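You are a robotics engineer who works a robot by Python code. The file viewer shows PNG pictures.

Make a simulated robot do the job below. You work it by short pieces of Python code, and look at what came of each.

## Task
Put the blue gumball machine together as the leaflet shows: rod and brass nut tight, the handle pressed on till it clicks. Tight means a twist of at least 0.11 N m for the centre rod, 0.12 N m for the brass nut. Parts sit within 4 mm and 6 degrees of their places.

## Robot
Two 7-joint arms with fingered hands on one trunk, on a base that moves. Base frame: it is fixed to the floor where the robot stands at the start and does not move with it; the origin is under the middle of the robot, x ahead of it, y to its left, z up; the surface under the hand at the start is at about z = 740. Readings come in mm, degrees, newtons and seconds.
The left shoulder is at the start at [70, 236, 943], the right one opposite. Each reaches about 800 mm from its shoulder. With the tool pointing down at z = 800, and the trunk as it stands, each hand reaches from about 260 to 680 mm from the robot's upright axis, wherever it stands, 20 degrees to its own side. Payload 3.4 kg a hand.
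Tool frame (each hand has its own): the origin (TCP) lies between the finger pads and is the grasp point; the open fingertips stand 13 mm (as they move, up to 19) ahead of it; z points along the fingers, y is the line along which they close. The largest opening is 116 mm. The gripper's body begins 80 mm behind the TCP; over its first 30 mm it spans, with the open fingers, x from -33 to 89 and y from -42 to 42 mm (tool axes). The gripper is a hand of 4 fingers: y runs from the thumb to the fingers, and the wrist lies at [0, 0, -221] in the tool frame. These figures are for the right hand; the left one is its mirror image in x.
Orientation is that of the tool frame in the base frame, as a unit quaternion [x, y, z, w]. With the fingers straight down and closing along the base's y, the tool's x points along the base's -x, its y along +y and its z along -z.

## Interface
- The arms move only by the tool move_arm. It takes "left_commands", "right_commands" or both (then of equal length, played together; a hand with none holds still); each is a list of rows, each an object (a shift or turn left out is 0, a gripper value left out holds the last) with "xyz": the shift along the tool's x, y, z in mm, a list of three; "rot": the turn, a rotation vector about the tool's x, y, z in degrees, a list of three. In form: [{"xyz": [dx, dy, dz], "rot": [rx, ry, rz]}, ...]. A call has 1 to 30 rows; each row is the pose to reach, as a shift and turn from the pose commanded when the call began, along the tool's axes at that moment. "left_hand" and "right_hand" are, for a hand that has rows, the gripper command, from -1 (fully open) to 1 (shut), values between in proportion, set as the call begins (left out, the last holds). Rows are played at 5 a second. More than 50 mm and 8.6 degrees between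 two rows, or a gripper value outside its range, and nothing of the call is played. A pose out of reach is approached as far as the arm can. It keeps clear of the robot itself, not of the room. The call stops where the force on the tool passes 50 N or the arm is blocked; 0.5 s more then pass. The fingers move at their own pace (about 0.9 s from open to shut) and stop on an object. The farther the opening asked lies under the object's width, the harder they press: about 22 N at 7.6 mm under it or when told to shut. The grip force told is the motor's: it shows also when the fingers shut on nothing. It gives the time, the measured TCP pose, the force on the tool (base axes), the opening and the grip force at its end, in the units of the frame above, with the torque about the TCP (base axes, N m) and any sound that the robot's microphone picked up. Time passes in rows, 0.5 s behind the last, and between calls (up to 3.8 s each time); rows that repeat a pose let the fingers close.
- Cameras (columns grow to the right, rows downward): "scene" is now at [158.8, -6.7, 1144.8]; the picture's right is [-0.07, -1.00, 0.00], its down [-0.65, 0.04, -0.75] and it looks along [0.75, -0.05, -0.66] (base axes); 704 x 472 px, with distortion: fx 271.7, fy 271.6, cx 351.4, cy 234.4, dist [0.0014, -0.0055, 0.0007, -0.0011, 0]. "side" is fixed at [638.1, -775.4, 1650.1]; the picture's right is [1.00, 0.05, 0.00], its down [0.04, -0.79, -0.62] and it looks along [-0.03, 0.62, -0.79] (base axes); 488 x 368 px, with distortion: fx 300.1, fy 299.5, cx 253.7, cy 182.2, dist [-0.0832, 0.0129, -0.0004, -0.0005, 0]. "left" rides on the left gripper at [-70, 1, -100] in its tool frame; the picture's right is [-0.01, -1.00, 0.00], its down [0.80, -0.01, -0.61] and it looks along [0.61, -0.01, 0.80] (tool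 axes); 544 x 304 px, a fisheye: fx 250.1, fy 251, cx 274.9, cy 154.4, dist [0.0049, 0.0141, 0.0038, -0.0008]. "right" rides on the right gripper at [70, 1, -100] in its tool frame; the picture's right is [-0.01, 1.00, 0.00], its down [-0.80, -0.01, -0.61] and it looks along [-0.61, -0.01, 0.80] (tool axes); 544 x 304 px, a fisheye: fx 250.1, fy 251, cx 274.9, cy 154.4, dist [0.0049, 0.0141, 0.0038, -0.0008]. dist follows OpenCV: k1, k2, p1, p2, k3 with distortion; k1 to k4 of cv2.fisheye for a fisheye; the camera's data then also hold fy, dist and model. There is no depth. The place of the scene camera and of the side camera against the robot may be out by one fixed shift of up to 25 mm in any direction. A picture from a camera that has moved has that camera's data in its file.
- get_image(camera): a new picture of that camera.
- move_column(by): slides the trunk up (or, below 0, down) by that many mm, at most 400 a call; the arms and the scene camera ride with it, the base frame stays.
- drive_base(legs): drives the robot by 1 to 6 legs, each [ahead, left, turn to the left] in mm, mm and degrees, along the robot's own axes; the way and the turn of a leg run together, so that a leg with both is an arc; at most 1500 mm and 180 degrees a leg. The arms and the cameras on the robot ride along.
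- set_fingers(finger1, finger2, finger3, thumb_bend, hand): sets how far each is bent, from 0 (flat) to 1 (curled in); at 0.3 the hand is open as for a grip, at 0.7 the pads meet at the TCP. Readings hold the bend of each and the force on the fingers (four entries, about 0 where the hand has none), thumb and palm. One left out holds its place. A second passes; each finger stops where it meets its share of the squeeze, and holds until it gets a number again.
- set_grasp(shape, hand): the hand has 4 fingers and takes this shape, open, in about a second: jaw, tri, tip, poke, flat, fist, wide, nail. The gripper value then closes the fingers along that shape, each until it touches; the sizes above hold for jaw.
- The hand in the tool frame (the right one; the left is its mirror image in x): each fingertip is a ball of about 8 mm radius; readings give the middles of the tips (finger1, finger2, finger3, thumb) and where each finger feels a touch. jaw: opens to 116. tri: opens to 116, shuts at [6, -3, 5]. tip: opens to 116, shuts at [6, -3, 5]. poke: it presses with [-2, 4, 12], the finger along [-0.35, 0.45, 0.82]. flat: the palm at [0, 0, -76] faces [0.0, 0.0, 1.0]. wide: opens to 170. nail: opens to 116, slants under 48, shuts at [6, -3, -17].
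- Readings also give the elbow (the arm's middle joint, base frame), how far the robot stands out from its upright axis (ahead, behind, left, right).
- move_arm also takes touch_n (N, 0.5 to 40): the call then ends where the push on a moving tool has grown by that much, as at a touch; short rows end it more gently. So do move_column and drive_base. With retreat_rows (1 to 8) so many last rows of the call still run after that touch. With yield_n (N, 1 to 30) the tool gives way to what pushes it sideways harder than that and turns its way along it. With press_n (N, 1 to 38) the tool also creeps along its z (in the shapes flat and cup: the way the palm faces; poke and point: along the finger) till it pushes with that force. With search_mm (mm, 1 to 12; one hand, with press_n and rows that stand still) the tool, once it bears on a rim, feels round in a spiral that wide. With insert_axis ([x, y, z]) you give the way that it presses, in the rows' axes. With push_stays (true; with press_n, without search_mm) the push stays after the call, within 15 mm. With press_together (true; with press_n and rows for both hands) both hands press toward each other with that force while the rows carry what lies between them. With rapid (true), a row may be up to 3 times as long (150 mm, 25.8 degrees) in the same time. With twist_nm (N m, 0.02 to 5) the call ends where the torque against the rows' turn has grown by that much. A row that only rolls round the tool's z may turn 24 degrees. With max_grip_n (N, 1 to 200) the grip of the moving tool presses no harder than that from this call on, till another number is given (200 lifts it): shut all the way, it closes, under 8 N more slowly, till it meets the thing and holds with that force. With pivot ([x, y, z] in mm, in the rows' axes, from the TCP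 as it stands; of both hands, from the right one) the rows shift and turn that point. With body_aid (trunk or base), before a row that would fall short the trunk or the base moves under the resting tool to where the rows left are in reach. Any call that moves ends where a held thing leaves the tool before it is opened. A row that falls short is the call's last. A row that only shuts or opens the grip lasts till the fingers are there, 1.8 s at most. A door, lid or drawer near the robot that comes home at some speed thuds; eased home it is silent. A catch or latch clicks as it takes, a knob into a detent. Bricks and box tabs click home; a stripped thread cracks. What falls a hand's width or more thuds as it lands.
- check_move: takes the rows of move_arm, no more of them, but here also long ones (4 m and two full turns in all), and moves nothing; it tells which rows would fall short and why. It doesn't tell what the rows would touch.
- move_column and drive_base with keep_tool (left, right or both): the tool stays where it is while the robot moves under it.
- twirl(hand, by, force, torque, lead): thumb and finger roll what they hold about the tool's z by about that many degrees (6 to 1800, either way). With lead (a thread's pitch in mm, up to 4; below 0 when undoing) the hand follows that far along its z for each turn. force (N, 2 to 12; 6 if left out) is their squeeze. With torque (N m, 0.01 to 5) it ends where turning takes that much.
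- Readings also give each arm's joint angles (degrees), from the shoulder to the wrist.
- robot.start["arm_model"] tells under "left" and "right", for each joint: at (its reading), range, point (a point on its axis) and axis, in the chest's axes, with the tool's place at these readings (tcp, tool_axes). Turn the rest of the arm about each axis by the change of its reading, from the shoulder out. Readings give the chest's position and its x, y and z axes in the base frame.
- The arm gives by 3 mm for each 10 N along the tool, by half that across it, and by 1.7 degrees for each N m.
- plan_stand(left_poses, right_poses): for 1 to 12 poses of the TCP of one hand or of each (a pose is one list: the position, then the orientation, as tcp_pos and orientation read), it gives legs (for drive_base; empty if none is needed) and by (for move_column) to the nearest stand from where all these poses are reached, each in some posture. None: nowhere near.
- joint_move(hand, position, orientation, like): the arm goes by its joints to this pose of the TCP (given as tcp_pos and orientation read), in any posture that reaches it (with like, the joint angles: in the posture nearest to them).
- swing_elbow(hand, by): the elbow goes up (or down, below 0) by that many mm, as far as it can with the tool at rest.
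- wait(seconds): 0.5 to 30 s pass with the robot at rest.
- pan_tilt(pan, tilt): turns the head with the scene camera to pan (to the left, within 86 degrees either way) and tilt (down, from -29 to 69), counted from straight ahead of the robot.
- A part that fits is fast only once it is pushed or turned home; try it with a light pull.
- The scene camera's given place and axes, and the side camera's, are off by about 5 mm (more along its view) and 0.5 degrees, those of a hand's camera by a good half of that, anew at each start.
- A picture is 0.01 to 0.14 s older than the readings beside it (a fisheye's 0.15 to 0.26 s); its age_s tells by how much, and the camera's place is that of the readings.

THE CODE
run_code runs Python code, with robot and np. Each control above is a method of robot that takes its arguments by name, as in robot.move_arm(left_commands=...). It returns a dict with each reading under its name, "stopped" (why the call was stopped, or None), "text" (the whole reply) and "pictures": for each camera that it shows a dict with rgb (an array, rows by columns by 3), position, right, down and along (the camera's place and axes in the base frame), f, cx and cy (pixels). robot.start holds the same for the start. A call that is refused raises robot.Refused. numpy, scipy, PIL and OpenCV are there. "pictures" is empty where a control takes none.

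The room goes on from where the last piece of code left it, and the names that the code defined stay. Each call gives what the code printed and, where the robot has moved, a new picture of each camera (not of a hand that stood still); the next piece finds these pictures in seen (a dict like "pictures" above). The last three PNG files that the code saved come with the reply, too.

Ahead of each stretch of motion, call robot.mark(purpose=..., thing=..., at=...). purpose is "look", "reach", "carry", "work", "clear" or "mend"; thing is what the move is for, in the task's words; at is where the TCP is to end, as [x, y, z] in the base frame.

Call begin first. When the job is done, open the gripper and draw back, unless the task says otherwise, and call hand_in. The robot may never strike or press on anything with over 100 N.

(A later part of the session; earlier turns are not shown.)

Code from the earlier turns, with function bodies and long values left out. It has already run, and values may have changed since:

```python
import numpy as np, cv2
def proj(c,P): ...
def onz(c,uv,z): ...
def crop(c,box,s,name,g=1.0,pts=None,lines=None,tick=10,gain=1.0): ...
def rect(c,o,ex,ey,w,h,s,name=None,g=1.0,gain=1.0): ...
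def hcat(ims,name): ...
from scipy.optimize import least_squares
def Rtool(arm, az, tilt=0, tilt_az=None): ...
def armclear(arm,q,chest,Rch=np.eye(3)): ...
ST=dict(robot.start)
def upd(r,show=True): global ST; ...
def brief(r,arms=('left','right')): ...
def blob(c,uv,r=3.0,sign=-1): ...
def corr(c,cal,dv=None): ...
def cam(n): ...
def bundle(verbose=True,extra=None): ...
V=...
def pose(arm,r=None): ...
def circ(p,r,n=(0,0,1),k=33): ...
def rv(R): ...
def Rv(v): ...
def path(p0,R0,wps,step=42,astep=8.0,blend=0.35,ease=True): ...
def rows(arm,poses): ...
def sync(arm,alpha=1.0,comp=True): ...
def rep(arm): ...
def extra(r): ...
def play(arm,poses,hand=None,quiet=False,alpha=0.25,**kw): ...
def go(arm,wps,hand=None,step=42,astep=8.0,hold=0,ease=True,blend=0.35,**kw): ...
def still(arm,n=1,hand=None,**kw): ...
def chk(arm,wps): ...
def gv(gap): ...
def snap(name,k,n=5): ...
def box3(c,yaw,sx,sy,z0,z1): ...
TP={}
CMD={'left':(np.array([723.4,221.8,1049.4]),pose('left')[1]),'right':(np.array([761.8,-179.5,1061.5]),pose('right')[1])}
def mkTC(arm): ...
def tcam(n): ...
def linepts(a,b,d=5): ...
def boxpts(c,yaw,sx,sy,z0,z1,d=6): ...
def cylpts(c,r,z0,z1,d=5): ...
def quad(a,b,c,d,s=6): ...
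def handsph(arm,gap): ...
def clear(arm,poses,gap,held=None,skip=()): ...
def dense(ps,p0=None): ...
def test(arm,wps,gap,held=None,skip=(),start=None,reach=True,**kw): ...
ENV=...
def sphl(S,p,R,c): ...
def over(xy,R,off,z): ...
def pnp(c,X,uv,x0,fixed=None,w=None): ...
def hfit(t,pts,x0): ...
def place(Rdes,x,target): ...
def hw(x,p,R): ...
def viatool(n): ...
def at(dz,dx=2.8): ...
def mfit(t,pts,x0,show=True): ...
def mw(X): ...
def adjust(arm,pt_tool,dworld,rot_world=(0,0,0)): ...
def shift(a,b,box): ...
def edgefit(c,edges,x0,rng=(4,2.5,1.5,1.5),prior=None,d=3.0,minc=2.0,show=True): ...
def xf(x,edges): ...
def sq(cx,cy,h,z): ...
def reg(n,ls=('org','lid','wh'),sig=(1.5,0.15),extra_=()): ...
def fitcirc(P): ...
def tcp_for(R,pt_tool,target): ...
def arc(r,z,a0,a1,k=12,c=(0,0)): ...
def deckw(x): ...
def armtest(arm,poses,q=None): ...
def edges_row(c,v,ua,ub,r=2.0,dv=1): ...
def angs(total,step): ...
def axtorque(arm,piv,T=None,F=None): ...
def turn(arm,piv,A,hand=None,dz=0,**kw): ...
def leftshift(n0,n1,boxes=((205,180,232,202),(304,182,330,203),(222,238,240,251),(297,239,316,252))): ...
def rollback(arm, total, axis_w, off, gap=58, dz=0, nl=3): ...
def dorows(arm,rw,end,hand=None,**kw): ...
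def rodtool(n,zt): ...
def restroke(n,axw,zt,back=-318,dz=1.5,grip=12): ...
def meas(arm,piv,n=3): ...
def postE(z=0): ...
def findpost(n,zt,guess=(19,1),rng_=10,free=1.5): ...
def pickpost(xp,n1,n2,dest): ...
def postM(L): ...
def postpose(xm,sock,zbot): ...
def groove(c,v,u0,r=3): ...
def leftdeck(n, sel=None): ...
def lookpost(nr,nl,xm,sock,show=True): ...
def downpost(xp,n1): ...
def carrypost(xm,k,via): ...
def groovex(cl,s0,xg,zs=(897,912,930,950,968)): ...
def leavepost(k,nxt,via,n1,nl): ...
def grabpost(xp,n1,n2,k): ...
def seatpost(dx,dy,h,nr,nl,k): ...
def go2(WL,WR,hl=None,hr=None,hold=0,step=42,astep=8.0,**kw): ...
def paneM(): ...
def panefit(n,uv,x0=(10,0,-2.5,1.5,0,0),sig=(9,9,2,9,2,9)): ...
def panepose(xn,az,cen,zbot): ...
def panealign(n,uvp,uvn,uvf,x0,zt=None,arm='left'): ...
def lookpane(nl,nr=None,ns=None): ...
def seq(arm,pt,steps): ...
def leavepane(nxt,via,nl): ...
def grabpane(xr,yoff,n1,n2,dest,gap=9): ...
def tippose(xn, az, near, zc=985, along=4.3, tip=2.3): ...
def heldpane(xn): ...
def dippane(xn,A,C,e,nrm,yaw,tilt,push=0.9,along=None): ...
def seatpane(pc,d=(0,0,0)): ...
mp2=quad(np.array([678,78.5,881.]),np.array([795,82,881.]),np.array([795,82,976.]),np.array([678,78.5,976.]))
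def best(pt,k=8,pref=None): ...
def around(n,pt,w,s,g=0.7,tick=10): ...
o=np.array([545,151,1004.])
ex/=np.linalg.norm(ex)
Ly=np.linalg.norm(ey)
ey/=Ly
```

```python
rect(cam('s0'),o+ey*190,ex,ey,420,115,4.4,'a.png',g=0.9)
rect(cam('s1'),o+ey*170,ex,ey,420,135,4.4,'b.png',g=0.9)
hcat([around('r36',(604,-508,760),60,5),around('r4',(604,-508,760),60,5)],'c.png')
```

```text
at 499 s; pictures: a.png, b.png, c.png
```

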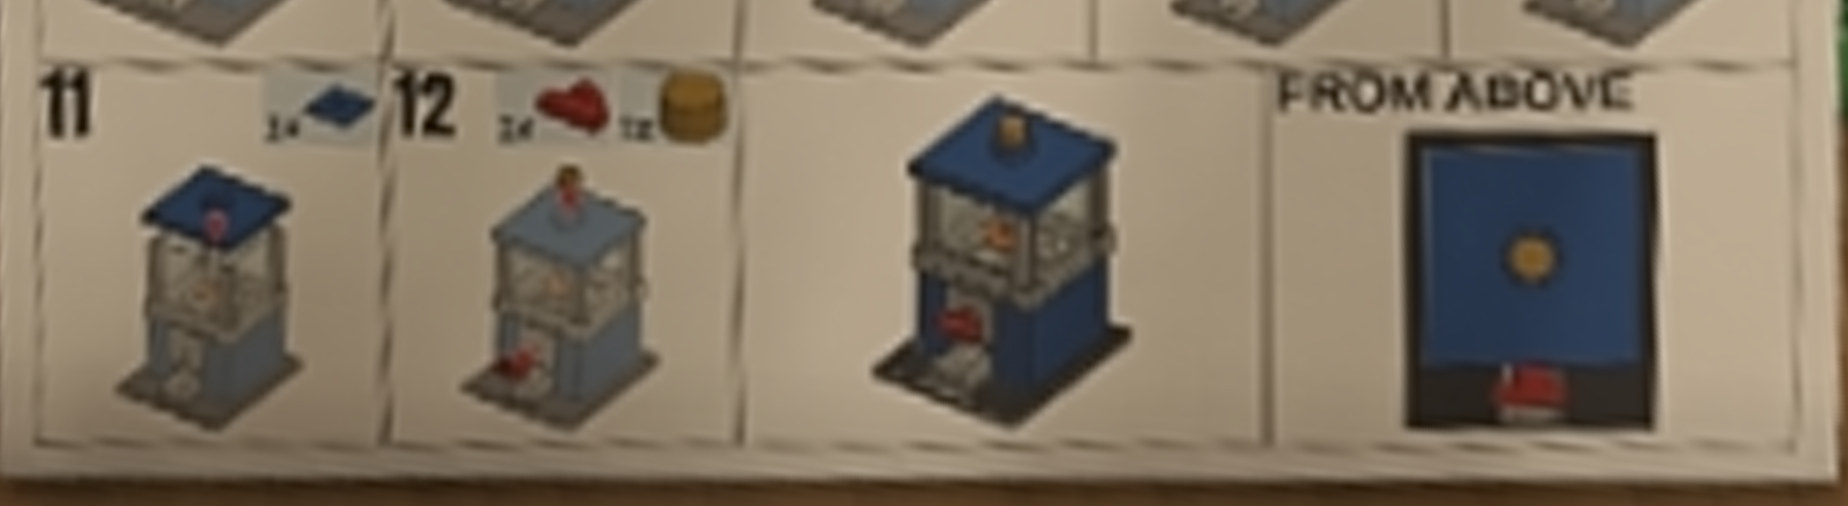

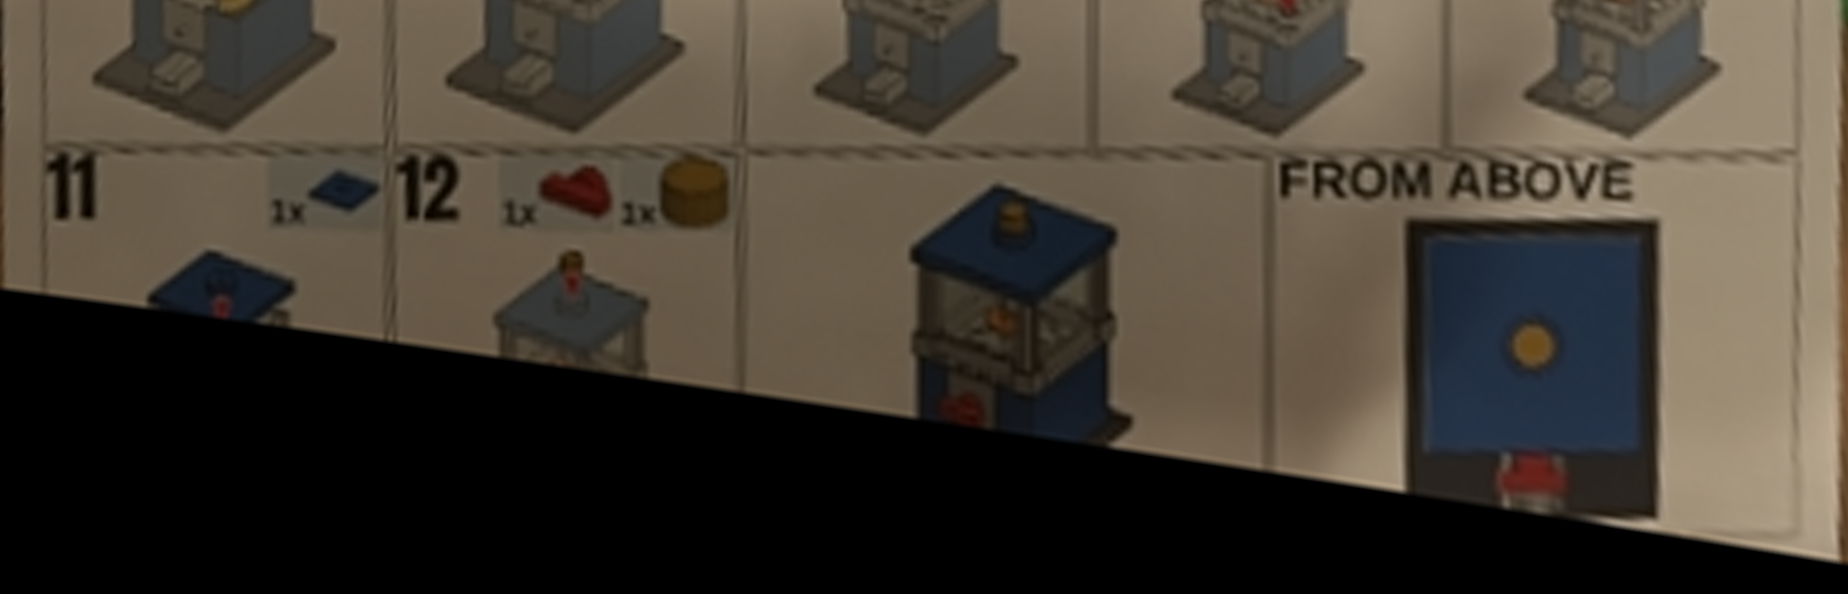

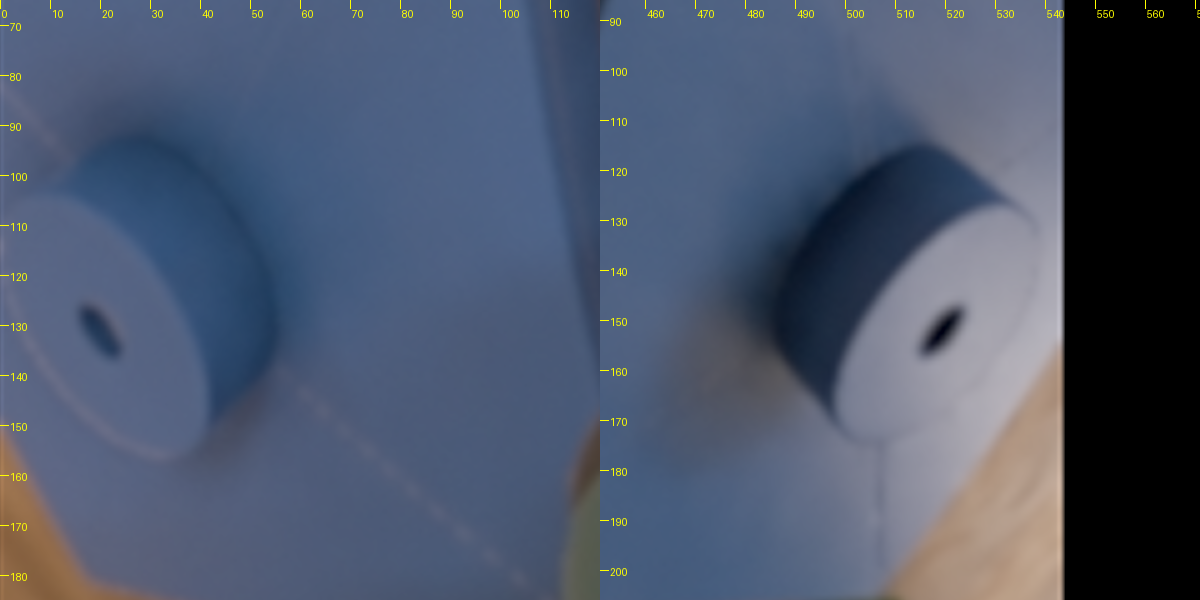

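```python
ENV['mp2']=mp2
mp3=quad(np.array([681,-45.5,881.]),np.array([798,-41.8,881.]),np.array([798,-41.8,976.]),np.array([681,-45.5,976.]))
ENV.pop('righthand')
p0,R0=CMD['left']
RLo=Rtool('left',91.7,tilt=35)
print(RLo.round(2))
pLo=np.array([733,185,990.])
WL=[(p0+[0,0,62],R0),(np.array([730,40,1062.]),Rtool('left',158,tilt=4,tilt_az=91.7)),(np.array([732,140,1045.]),Rtool('left',118,tilt=20,tilt_az=91.7)),(pLo,RLo)]
test('left',WL,14)
RLid=Rtool('right',-100)
WR=[(np.array([690,-380,960.]),Rtool('right',-95,tilt=6)),(np.array([604,-508,840.]),RLid)]
test('right',WR,64)
print(armtest('right',WR),armtest('left',WL))
```

```text
[[ 0.02 -1.    0.02]
 [-0.82 -0.03 -0.57]
 [ 0.57  0.   -0.82]]
clearance 33 rows {'spindle': (9, 0, [19.0, -40.0, -42.0]), 'sp2': (39, 0, [19.0, 15.0, 5.0]), 'sp3': (15, 0, [-19.0, -15.0, 5.0]), 'mp0': (20, 0, [-19.0, -20.0, 0.0])}
shoulder-wrist 373 444
every row is in reach
left 
clearance 23 rows {}
shoulder-wrist 362 392
every row is in reach
right 
min 1 (201, np.float64(0.0), [368.0, -552.0, 1249.0], [52, 93, -90, 106, -101, 53, 27])
end (201, np.float64(0.0), [368.0, -552.0, 1249.0], [52, 93, -90, 106, -101, 53, 27])
min 0 (198, np.float64(0.0), [623.0, 244.0, 1231.0], [83, 16, -83, 92, 84, -94, -13])
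end (238, np.float64(0.0), [458.0, 445.0, 1211.0], [61, 71, -71, 103, 111, -66, -156])
[  51.54   93.    -89.94  106.45 -100.56   52.84   27.25] [  61.01   70.93  -71.35  103.48  110.73  -66.12 -155.5 ]
at 499 s; pictures: scene, side
```

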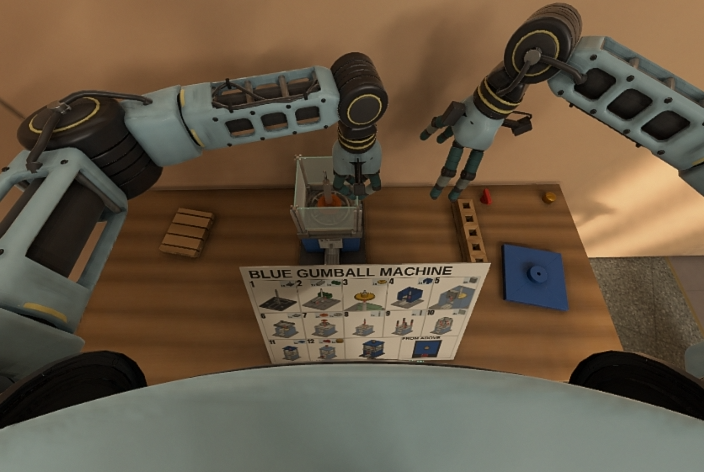

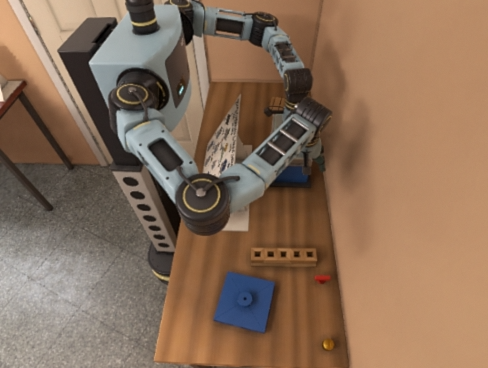

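```python
robot.mark(purpose="clear", thing="pane", at=[733.0,185.0,990.0])
still('left',2,hand=gv(14),quiet=True)
assert max(ST['left_finger forces'])<1,ST['left_finger forces']
go('left',[(p0+[0,0,64],R0)],step=24,ease=False,quiet=True)
ENV['mp3']=mp3
robot.mark(purpose="reach", thing="blue lid", at=[604.0,-508.0,772.0])
r=robot.set_grasp(shape='jaw',hand='right');upd(r)
go2(WL[1:],WR,hl=-1.0,hr=gv(62),hold=3)
cr=snap('r111','right');cl=snap('l90','left')
crop(cr,(122,0,422,304),3.3,'a.png',g=0.7)
crop(cl,(172,20,372,240),4.5,'b.png',g=0.7)
```

```text
> left_mean force: [-0.02, 0.06, 0.25]
  > right_mean force: [-0.13, -0.3, -0.14]
  > left joints allow a turn about the tool's z of: [160.0, -190.0]
  > left joints allow a turn about the tool's z of: [160.0, -190.0]
t: 502.7
left_tcp_pos: [726.7, -43.1, 1037.8]
left_orientation: [1.0, 0.015, 0.002, 0.007]
left_ft_force: [-0.1, 0.5, -0.2]
left_torque: [0.0, -0.01, 0.01]
left_finger_gap: 16.2
left_finger_force: 0.0
left_shape: jaw
left_bend: [0.66, 0.65, 0.65, 0.65]
left_finger forces: [0.0, 0.1, 0.0, 0.1, 0.0, 0.1]
left_fingertips: [[-18.9, 15.0, 4.4], [19.4, 15.1, 4.6], [19.6, -15.1, 4.0], [-18.3, -14.9, 4.5]]
left_joint angles: [83.2, 16.2, -82.3, 93.1, 83.4, -95.3, -12.2]
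left_elbow: [622.8, 247.3, 1230.6]
right_tcp_pos: [742.7, -197.0, 1030.9]
right_orientation: [0.714, -0.688, -0.092, -0.092]
right_ft_force: [-0.7, 0.8, 0.2]
right_torque: [0.01, 0.01, 0.02]
right_finger_gap: 116.0
right_finger_force: 0.0
right_shape: jaw
right_bend: [0.3, 0.3, 0.3, 0.29]
right_finger forces: [0.0, 0.0, 0.0, 0.0, 0.0, 0.0]
right_fingertips: [[18.6, 65.6, 5.5], [-19.1, 66.1, 5.1], [-19.1, -65.9, 4.2], [18.9, -65.8, 4.8]]
right_joint angles: [74.1, 53.2, -73.4, 107.6, -88.8, 84.5, 50.8]
right_elbow: [536.1, -476.7, 1217.1]
trunk travel left (down, up): [-766.0, 174.0]
robot x, y, heading: [283.4, -37.8, 0.0]
stands out: [537.0, 263.0, 344.0, 510.0]
chest position: [286.9, -41.1, 1258.5]
chest axes: [[1.0, 0.0038, -0.003], [-0.0038, 1.0, 0.0008], [0.003, -0.0008, 1.0]]
head pan, tilt: [-0.1, 65.9]
left t 506.9 tcp [732.8 187.9 988.6] err [-0.2  2.9 -1.4] rot [0.3 0.1 0.1] F [-0.2, 0.2, -0.7] T [0.02, 0.01, 0.01] gap 115.3 grip 0.0 ff [0.0, 0.0, 0.0, 0.0, 0.0, 0.0]
    j [59, 71, -69, 104, 110, -67, -155] elbow [457, 446, 1208] chest z 1257.3 tips [[-19.0, 64.8, 5.3], [18.9, 66.2, 4.6], [18.2, -65.7, 5.3], [-17.7, -65.7, 4.7]]
right t 506.9 tcp [ 607.2 -508.5  838.5] err [ 3.2 -0.5 -1.5] rot [ 0.1 -0.2  0.3] F [-0.4, 0.5, -0.2] T [-0.03, -0.01, 0.0] gap 61.1 grip 0.0 ff [0.0, 0.0, 0.1, 0.0, 0.1, 0.1]
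    j [48, 93, -86, 106, -100, 52, 26] elbow [369, -549, 1248] chest z 1257.3 tips [[19.5, 38.8, 5.4], [-18.4, 39.2, 4.2], [-18.7, -39.1, 3.6], [19.3, -38.5, 4.0]]
  > left_mean force: [-0.18, 0.01, 0.11]
  > right_mean force: [0.03, 0.25, 0.14]
  > left joints allow a turn about the tool's z of: [10.0, -330.0]
  > right joints allow a turn about the tool's z of: [140.0, -190.0]
at 507 s; pictures: scene, right, left, side, a.png, b.png
```

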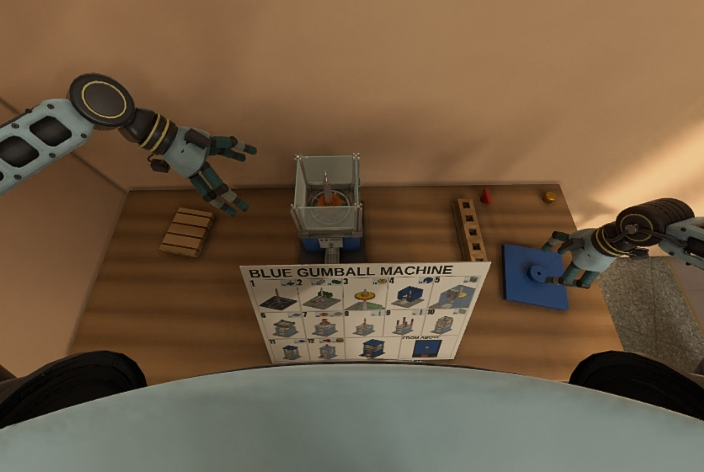

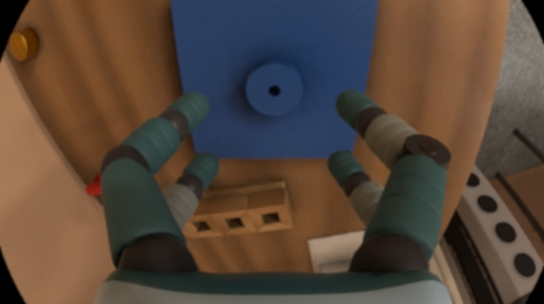

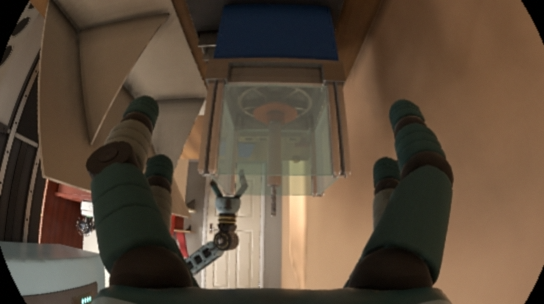

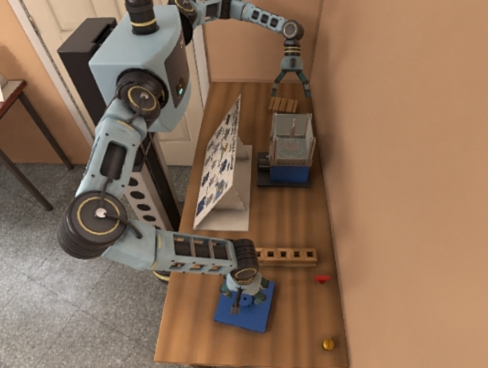

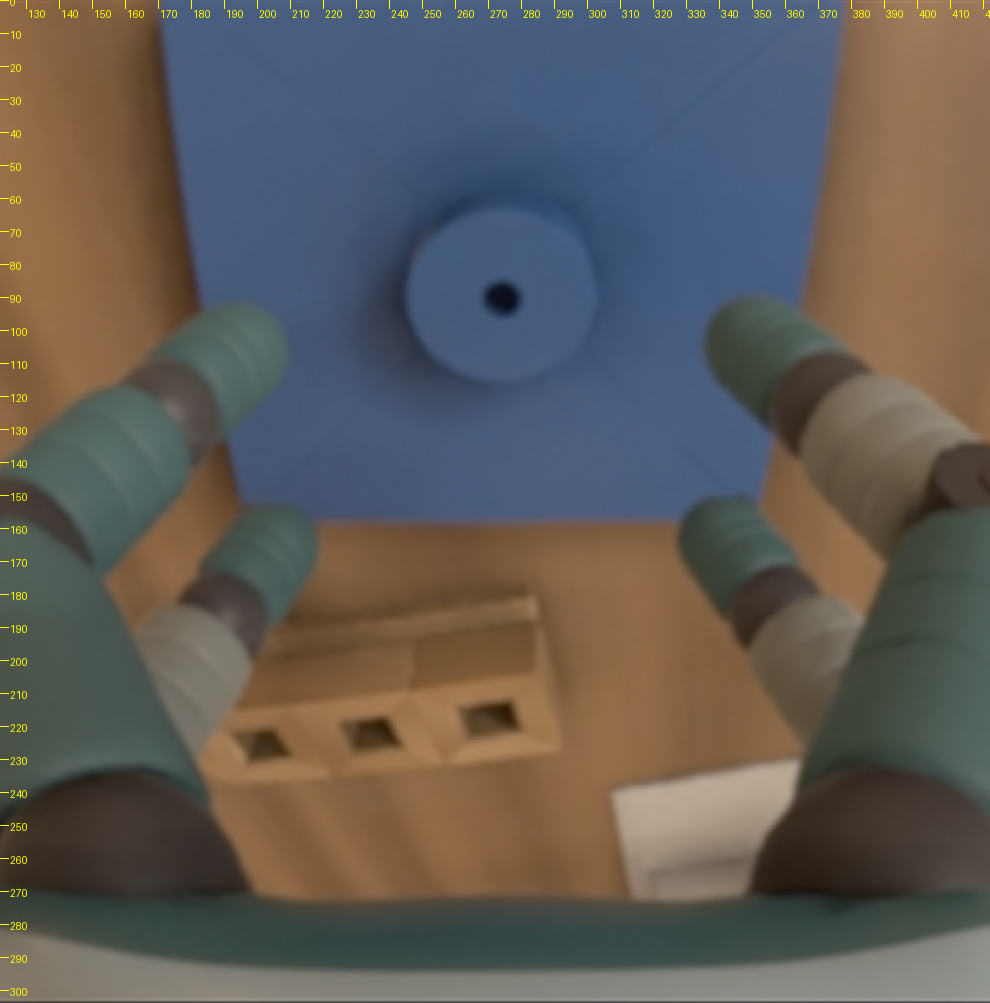

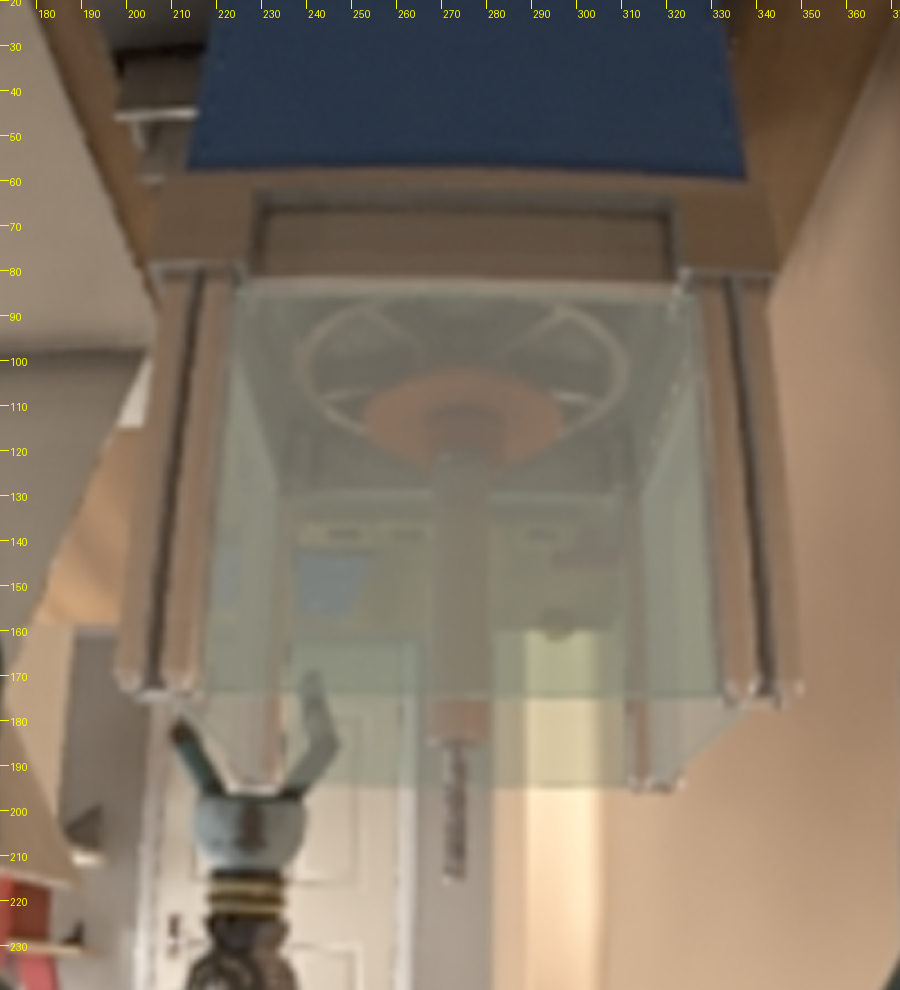

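```python
from scipy.ndimage import map_coordinates, gaussian_filter
def efit(cs,model,x0,sig,rngs=(5,3,2,1.5),minc=3.0,verbose=True,sw=0.35):
    """cs: dict name->camera; model(x)-> list of (camname, Nx3 polyline); edge points found along the normals"""
    x0=np.array(x0,float);x=x0.copy();sig=np.array(sig,float)
    ims={k:gaussian_filter(c['rgb'].astype(float),(0.6,0.6,0)) for k,c in cs.items()}
    for rg in rngs:
        obs=[]
        for i,(k,Q) in enumerate(model(x)):
            uv=proj(cs[k],Q);t=np.gradient(uv,axis=0);t/=np.linalg.norm(t,axis=1)[:,None];n=np.c_[-t[:,1],t[:,0]]
            s=np.arange(-rg,rg+.01,.1);S=uv[:,None]+s[None,:,None]*n[:,None]
            g=np.zeros(S.shape[:2])
            for ch in range(3):
                f=lambda o:map_coordinates(ims[k][...,ch],[(S+o*n[:,None])[...,1],(S+o*n[:,None])[...,0]],order=3,mode='nearest',prefilter=False)
                g+=(f(.5)-f(-.5))**2
            g=np.sqrt(g);j=g.argmax(1);h,w=ims[k].shape[:2]
            ok=(j>0)&(j<len(s)-1)&(g.max(1)>minc)&(uv[:,0]>2)&(uv[:,0]<w-3)&(uv[:,1]>2)&(uv[:,1]<h-3)
            obs.append((ok,uv+s[j][:,None]*n,n))
        def res(x):
            return np.concatenate([((proj(cs[k],Q)-o[1])*o[2]).sum(1)[o[0]]/sw for (k,Q),o in zip(model(x),obs)]+[(x-x0)/sig])
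        sol=least_squares(res,x,loss='soft_l1');x=sol.x
    if verbose:
        rs=[((proj(cs[k],Q)-o[1])*o[2]).sum(1)[o[0]] for (k,Q),o in zip(model(x),obs)]
        print('fit',x.round(2));print('  n',[len(r) for r in rs],'mean',[round(float(np.median(r)),2) if len(r) else None for r in rs],'sd',[round(float(r.std()),2) if len(r) else None for r in rs])
        try: print('  +-',np.sqrt(np.diag(np.linalg.inv(sol.jac.T@sol.jac))).round(2))
        except Exception: pass
    return x
def ring(r,z,a0=0,a1=360,n=24,c=(0,0)):
    a=np.radians(np.linspace(a0,a1,n,endpoint=(a1-a0<360)));return np.c_[c[0]+r*np.cos(a),c[1]+r*np.sin(a),np.full(n,z,float)]
def seg(a,b,n=12,t0=0,t1=1):
    a=np.array(a,float);b=np.array(b,float);return a+(b-a)*np.linspace(t0,t1,n)[:,None]
def X6(x,Q): return Q@Rv(x[3:6]).T+x[:3]
def show(c,model,x,k,box,s,name=None,g=0.7):
    return crop(c,box,s,name,g=g,pts=np.concatenate([proj(c,Q) for kk,Q in model(x) if kk==k]))
# lid model in tool axes (z down): origin = centre of the boss top; x[6]=boss r, x[7]=half side, x[8]=drop to the rim
def lidm(x):
    a=x[7];d=x[8]
    E=[ring(x[6],0,0,360,30),ring(4.0,0,0,360,12),seg((a,-a,d),(-a,-a,d),14,0.12,0.55),seg((a,a,d),(-a,a,d),14,0.12,0.55),seg((-a,-a,d),(-a,a,d),14,0.2,0.8)]
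    return [('t',X6(x,Q)) for Q in E]
tc=tcam('r111');p,R=TP['r111'][2]
zt=p[2]-771
print(onz(tc,np.array([(274.3,90.3)]),zt))
h=onz(tc,np.array([(274.3,90.3)]),zt)[0]
xl=efit({'t':tc},lidm,[h[0],h[1],zt,0,0,0,21,75,16],[9,9,1.5,.4,.4,5,2,4,3])
show(tc,lidm,xl,'t',(152,0,392,180),5,'a.png')
print(p+R@xl[:3])
```

```text
[[ 0.49  1.39 67.5 ]]
fit [ 0.18  1.16 68.16  0.07  0.09  0.76 20.74 75.4  16.5 ]
  n [29, 12, 14, 14, 14] mean [0.01, -0.15, -0.0, 0.0, 0.04] sd [0.26, 0.15, 0.1, 0.1, 0.28]
  +- [0.65 0.07 1.53 0.14 0.27 0.16 0.2  0.84 1.12]
Traceback (most recent call last):
  File "code221", line 44, in <module>
    show(tc,lidm,xl,'t',(152,0,392,180),5,'a.png')
    ~~~~^^^^^^^^^^^^^^^^^^^^^^^^^^^^^^^^^^^^^^^^^^
  File "code221", line 33, in show
    return crop(c,box,s,name,g=g,pts=np.concatenate([proj(c,Q) for kk,Q in model(x) if kk==k]))
ValueError: operands could not be broadcast together with shapes (84,2) (3,)
at 507 s; pictures: none, as the robot has not moved
```

```python
def show(c,model,x,k,box,s,name=None,g=0.7):
    return crop(c,box,s,name,g=g,pts=np.concatenate([Q for kk,Q in model(x) if kk==k]))
p0,R0=CMD['right']
pn=p0+R0@np.array([xl[0],xl[1],xl[2]+1.0]);Rn=R0@Rv([0,0,0.7])
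go('right',[(pn+[0,0,14],Rn)],step=22,hand=gv(44),ease=False,quiet=True)
r=go('right',[(pn,Rn)],step=5,ease=False,touch_n=2.5,hold=1)
cr=snap('r112','right');tc=tcam('r112')
xl2=efit({'t':tc},lambda x:lidm(x)[:2],[0,0,-1,0,0,0,20.74,75.4,16.5],[5,5,5,.3,.3,.01,.1,.01,.01])
show(tc,lidm,xl2,'t',(122,30,422,270),4,'a.png')
```

```text
> right joints allow a turn about the tool's z of: [140.0, -200.0]
right t 509.1 tcp [ 604.1 -508.1  770. ] err [ 0.4 -0.  -0.5] rot [ 0.1  0.  -0.1] F [0.5, 0.8, -0.2] T [0.0, -0.03, 0.0] gap 44.6 grip 0.1 ff [0.1, 0.0, 0.0, 0.1, 0.0, 0.1]
    j [43, 83, -90, 95, -102, 44, 28] elbow [393, -541, 1213] chest z 1257.3 tips [[19.5, 30.3, 4.3], [-18.9, 30.1, 4.9], [-18.4, -30.0, 5.2], [19.3, -30.6, 3.8]]
  > right joints allow a turn about the tool's z of: [140.0, -200.0]
fit [ 1.39 -0.16  1.23  0.22 -0.22  0.   20.68 75.4  16.5 ]
  n [29, 12] mean [-0.04, 0.21] sd [0.22, 0.14]
  +- [0.42 0.05 0.62 0.32 0.32 0.01 0.11 0.01 0.01]
at 509 s; pictures: scene, right, side, a.png
```

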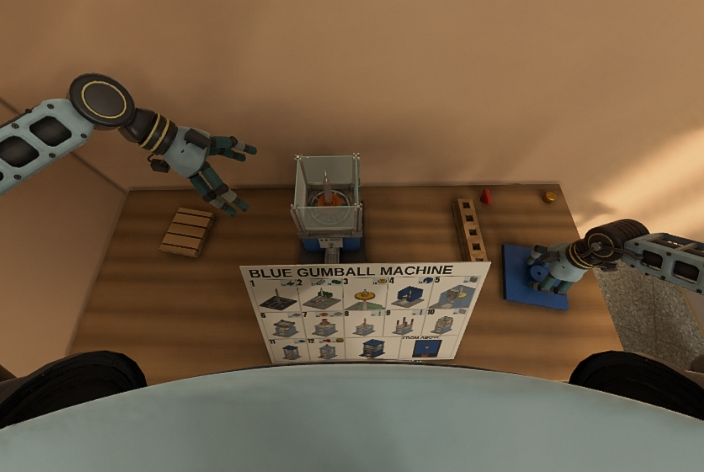

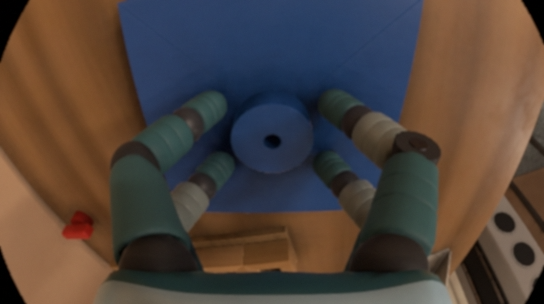

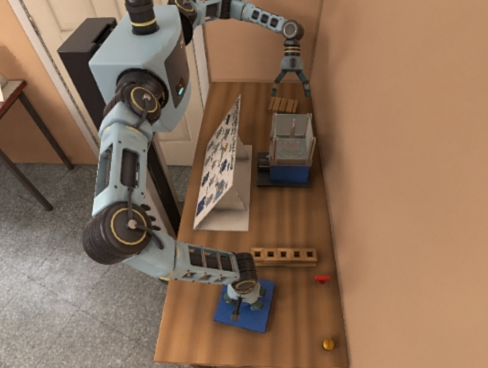

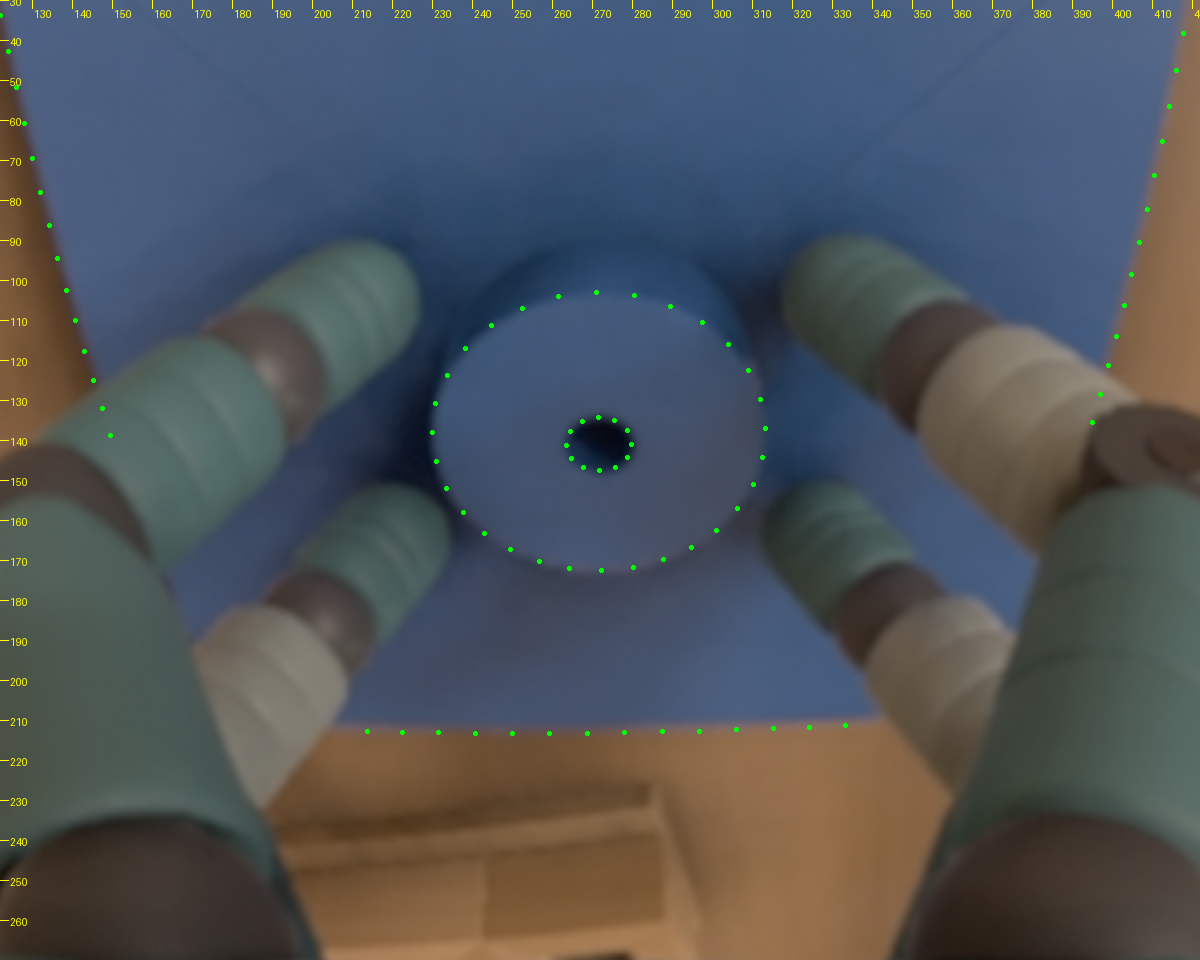

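```python
p0,R0=CMD['right']
pn=p0+R0@np.array([1.0,0,0.7])
play('right',[(pn,R0)]*6,hand=1.0,max_grip_n=14)
print(ST.get('right_touch'))
ff=ST['right_finger forces']
if min(ff[0],ff[1],ff[2],ff[4])>3:
    robot.mark(purpose="carry", thing="blue lid", at=[738.0,18.0,996.0])
    play('right',[(pn+[0,0,d],R0) for d in (2,6,12,20,28,28,28)])
cr=snap('r113','right');tc=tcam('r113')
xl2=efit({'t':tc},lidm,[0.5,0,1,0,0,0,20.74,75.4,16.5],[5,5,5,3,3,3,.05,1,2])
show(tc,lidm,xl2,'t',(102,0,442,270),3.6,'a.png')
```

```text
right t 510.9 tcp [ 603.5 -508.3  768.9] err [-0.1  0.7 -0.8] rot [ 0.1  0.  -0.1] F [-0.4, -1.3, 0.4] T [0.06, 0.02, 0.02] gap 24.6 grip 9.8 ff [10.0, 12.8, 12.8, 0.0, 10.2, 0.0]
    j [43, 83, -90, 95, -102, 44, 27] elbow [395, -543, 1212] chest z 1257.2 tips [[19.3, 16.4, 3.7], [-19.4, 17.0, 4.2], [-19.3, -20.7, 4.0], [19.5, -18.3, 2.8]]
  > left_mean force: [-0.08, -0.01, 0.07]
  > right_mean force: [-0.32, 0.05, 1.36]
  > right_touch: [[14.4, 11.8, 4.3], [-15.9, 14.1, 4.6], [-15.3, -16.7, 5.3], [15.4, -14.7, 3.6]]
  > right joints allow a turn about the tool's z of: [140.0, -200.0]
[[14.4, 11.8, 4.3], [-15.9, 14.1, 4.6], [-15.3, -16.7, 5.3], [15.4, -14.7, 3.6]]
right t 512.5 tcp [ 603.  -509.2  797.6] err [-0.6 -0.2 -0.1] rot [ 0.  -0.1 -0.1] F [0.9, 0.3, -3.7] T [0.0, 0.01, -0.01] gap 24.6 grip 14.3 ff [11.7, 14.7, 14.1, 0.0, 13.2, 0.1]
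    j [44, 88, -88, 100, -102, 47, 28] elbow [386, -546, 1228] chest z 1257.2 tips [[19.3, 14.4, 3.3], [-19.4, 17.0, 4.2], [-19.3, -20.7, 4.0], [19.5, -18.3, 2.8]]
  > left_mean force: [-0.08, -0.41, -0.18]
  > right_mean force: [-0.1, 0.6, -3.56]
  > right_touch: [[13.7, 11.9, 3.7], [-15.3, 12.6, 3.5], [-16.0, -17.5, 4.4], [14.9, -14.7, 2.7]]
  > right joints allow a turn about the tool's z of: [140.0, -200.0]
fit [-0.33 -1.67 -1.56  0.46  0.63 -0.09 20.73 75.51 17.21]
  n [27, 12, 13, 12, 14] mean [0.04, 0.26, -0.01, 0.02, 0.01] sd [0.56, 0.21, 0.11, 0.1, 0.29]
  +- [0.28 0.07 0.38 0.11 0.18 0.16 0.05 0.61 0.7 ]
at 513 s; pictures: scene, right, side, a.png
```

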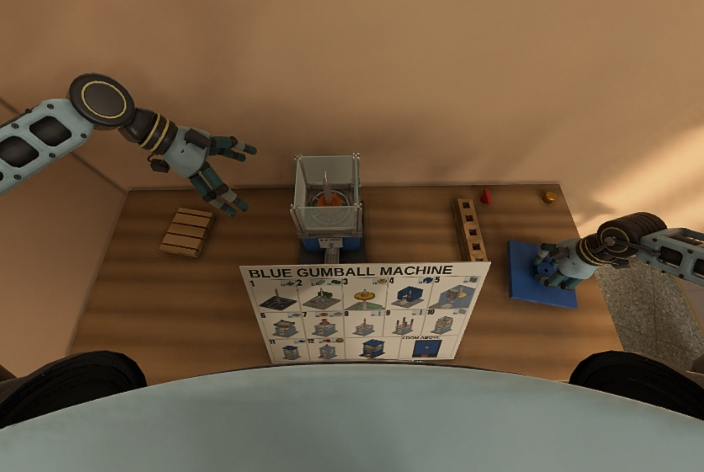

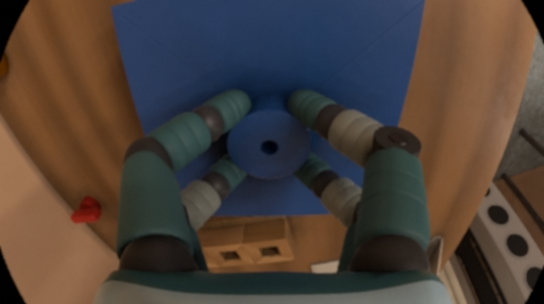

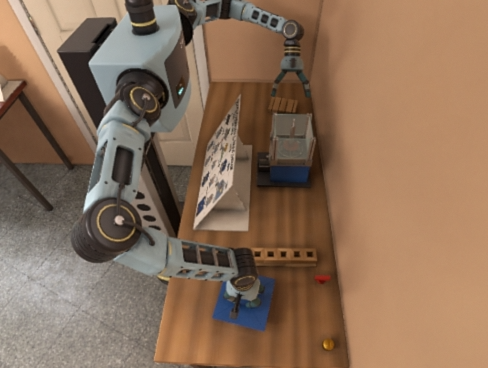

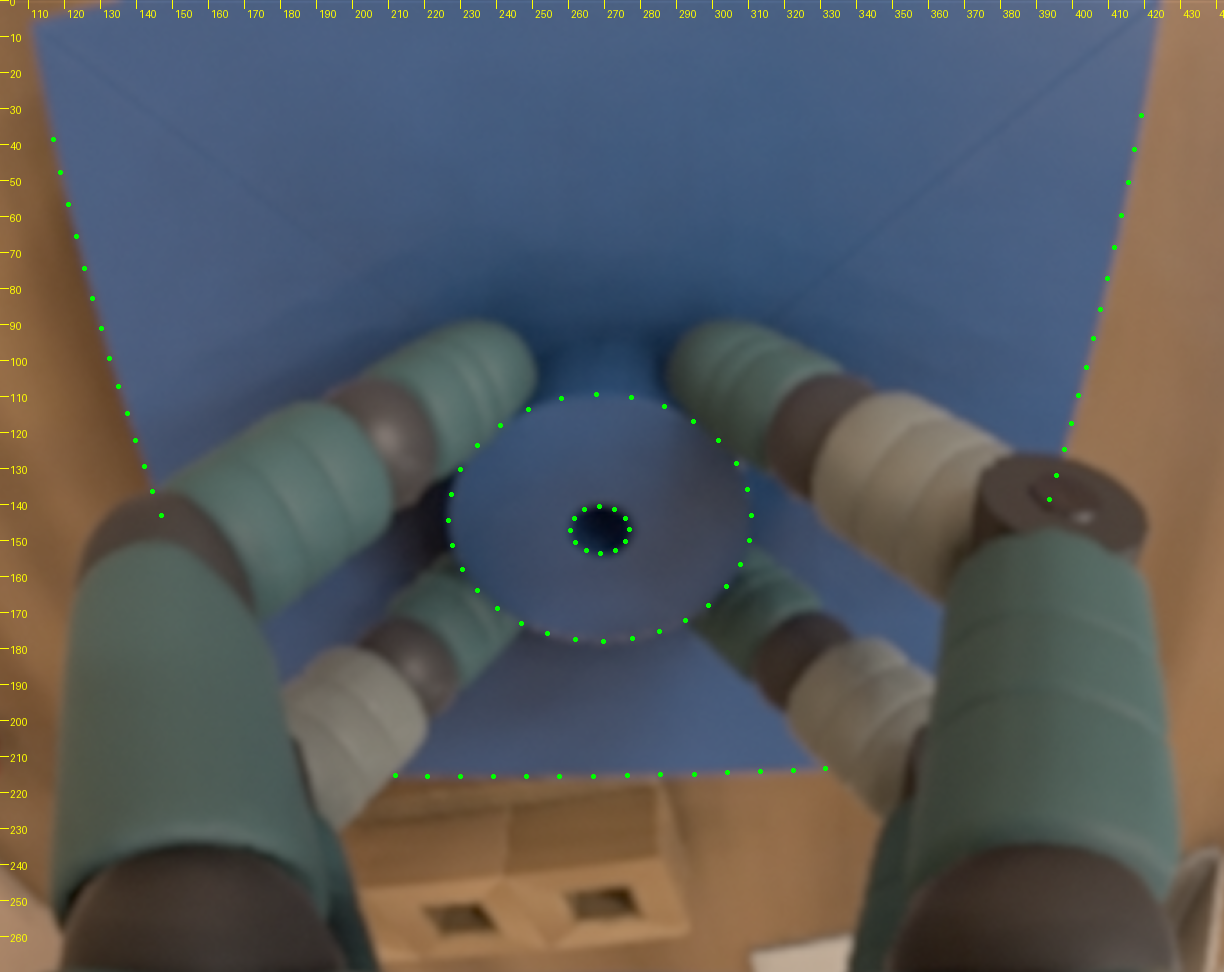

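```python
ENV.pop('lid')
xl=xl2.copy()
Rd=Rtool('right',-88.3);Rf=Rd@Rv(xl[3:6]).T
pf=np.array([738.6,18.6,1053.0])-Rf@xl[:3]
held=X6(xl,np.concatenate([quad(np.array([-76,-76,z]),np.array([76,-76,z]),np.array([76,76,z]),np.array([-76,76,z])) for z in (16.,32.)]))
W=[(np.array([640,-460,900.]),Rtool('right',-98)),(np.array([728,-230,1050.]),Rtool('right',-90)),(pf+[0,-60,4],Rf),(pf,Rf)]
test('right',W,26,held=held);print(armtest('right',W));print(pf)
```

```text
clearance 37 rows {'spindle': (11, 36, 'held'), 'rackbase': (32, 3, 'held')}
shoulder-wrist 343 484
every row is in reach
right 
min 2 (170, np.float64(0.0), [621.0, -317.0, 1211.0], [78, 15, -73, 90, -101, 103, 71])
end (171, np.float64(0.1), [625.0, -261.0, 1216.0], [80, 3, -75, 78, -103, 102, 71])
[  79.77    2.87  -74.85   78.32 -102.6   101.6    71.44]
[ 736.93   18.24 1051.45]
at 513 s; pictures: scene, side
```

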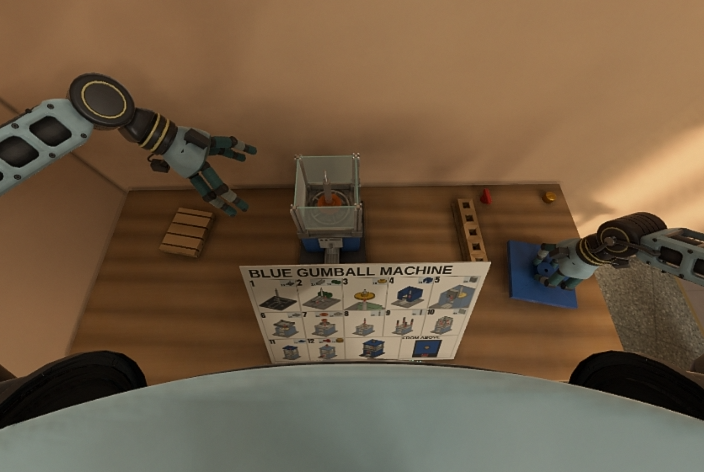

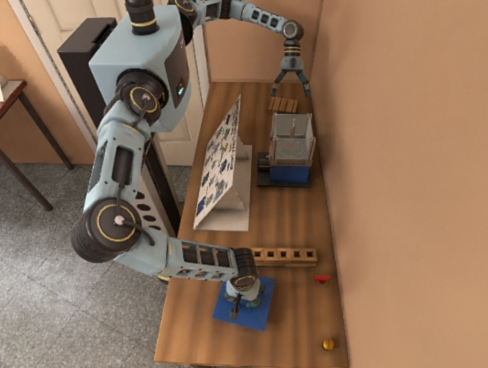

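```python
print([ (np.round(j['range']).tolist()) for j in robot.start['arm_model']['right']['joints']] if 'joints' in robot.start['arm_model']['right'] else robot.start['arm_model']['right'].keys())
snap('s21','scene')
go('right',W,hold=3,step=36)
cr=snap('r114','right');cl=snap('l91','left');cs=snap('s22','scene')
crop(cl,(172,150,372,290),7,'a.png',g=0.7)
crop(cs,(270,110,390,260),7,'b.png',g=0.7)
tc=tcam('r114')
xl2=efit({'t':tc},lidm,xl,[5,5,5,3,3,3,.05,.05,.05])
```

```text
dict_keys(['at', 'range', 'point', 'axis', 'slides', 'tcp', 'tool_axes'])
right t 518.5 tcp [ 735.4   17.1 1052.8] err [-1.5 -1.1  1.3] rot [-0.2 -0.1  0.2] F [0.7, -0.2, -3.5] T [-0.02, 0.01, 0.01] gap 22.7 grip 14.3 ff [12.5, 16.2, 15.6, 0.1, 13.8, 0.0]
    j [82, 4, -78, 80, -99, 100, 73] elbow [627, -270, 1232] chest z 1258.8 tips [[19.3, 14.4, 3.3], [-19.4, 17.0, 4.2], [-19.3, -20.7, 4.0], [19.2, -17.8, 4.7]]
  > left_mean force: [-0.01, 0.01, -0.07]
  > right_mean force: [0.11, -0.11, -3.41]
  > right_touch: [[13.7, 11.6, 3.3], [-16.2, 13.1, 4.0], [-15.5, -16.9, 3.6], [14.4, -15.0, 4.3]]
  > right joints allow a turn about the tool's z of: [100.0, -240.0]
fit [-0.8  -2.05 -0.88  0.05  0.44 -0.17 20.77 75.49 17.23]
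  n [26, 12, 13, 12, 14] mean [0.15, 0.28, 0.01, 0.01, 0.02] sd [0.5, 0.23, 0.07, 0.14, 0.34]
  +- [0.12 0.06 0.13 0.1  0.07 0.15 0.05 0.05 0.05]
at 519 s; pictures: scene, right, side, a.png, b.png
```

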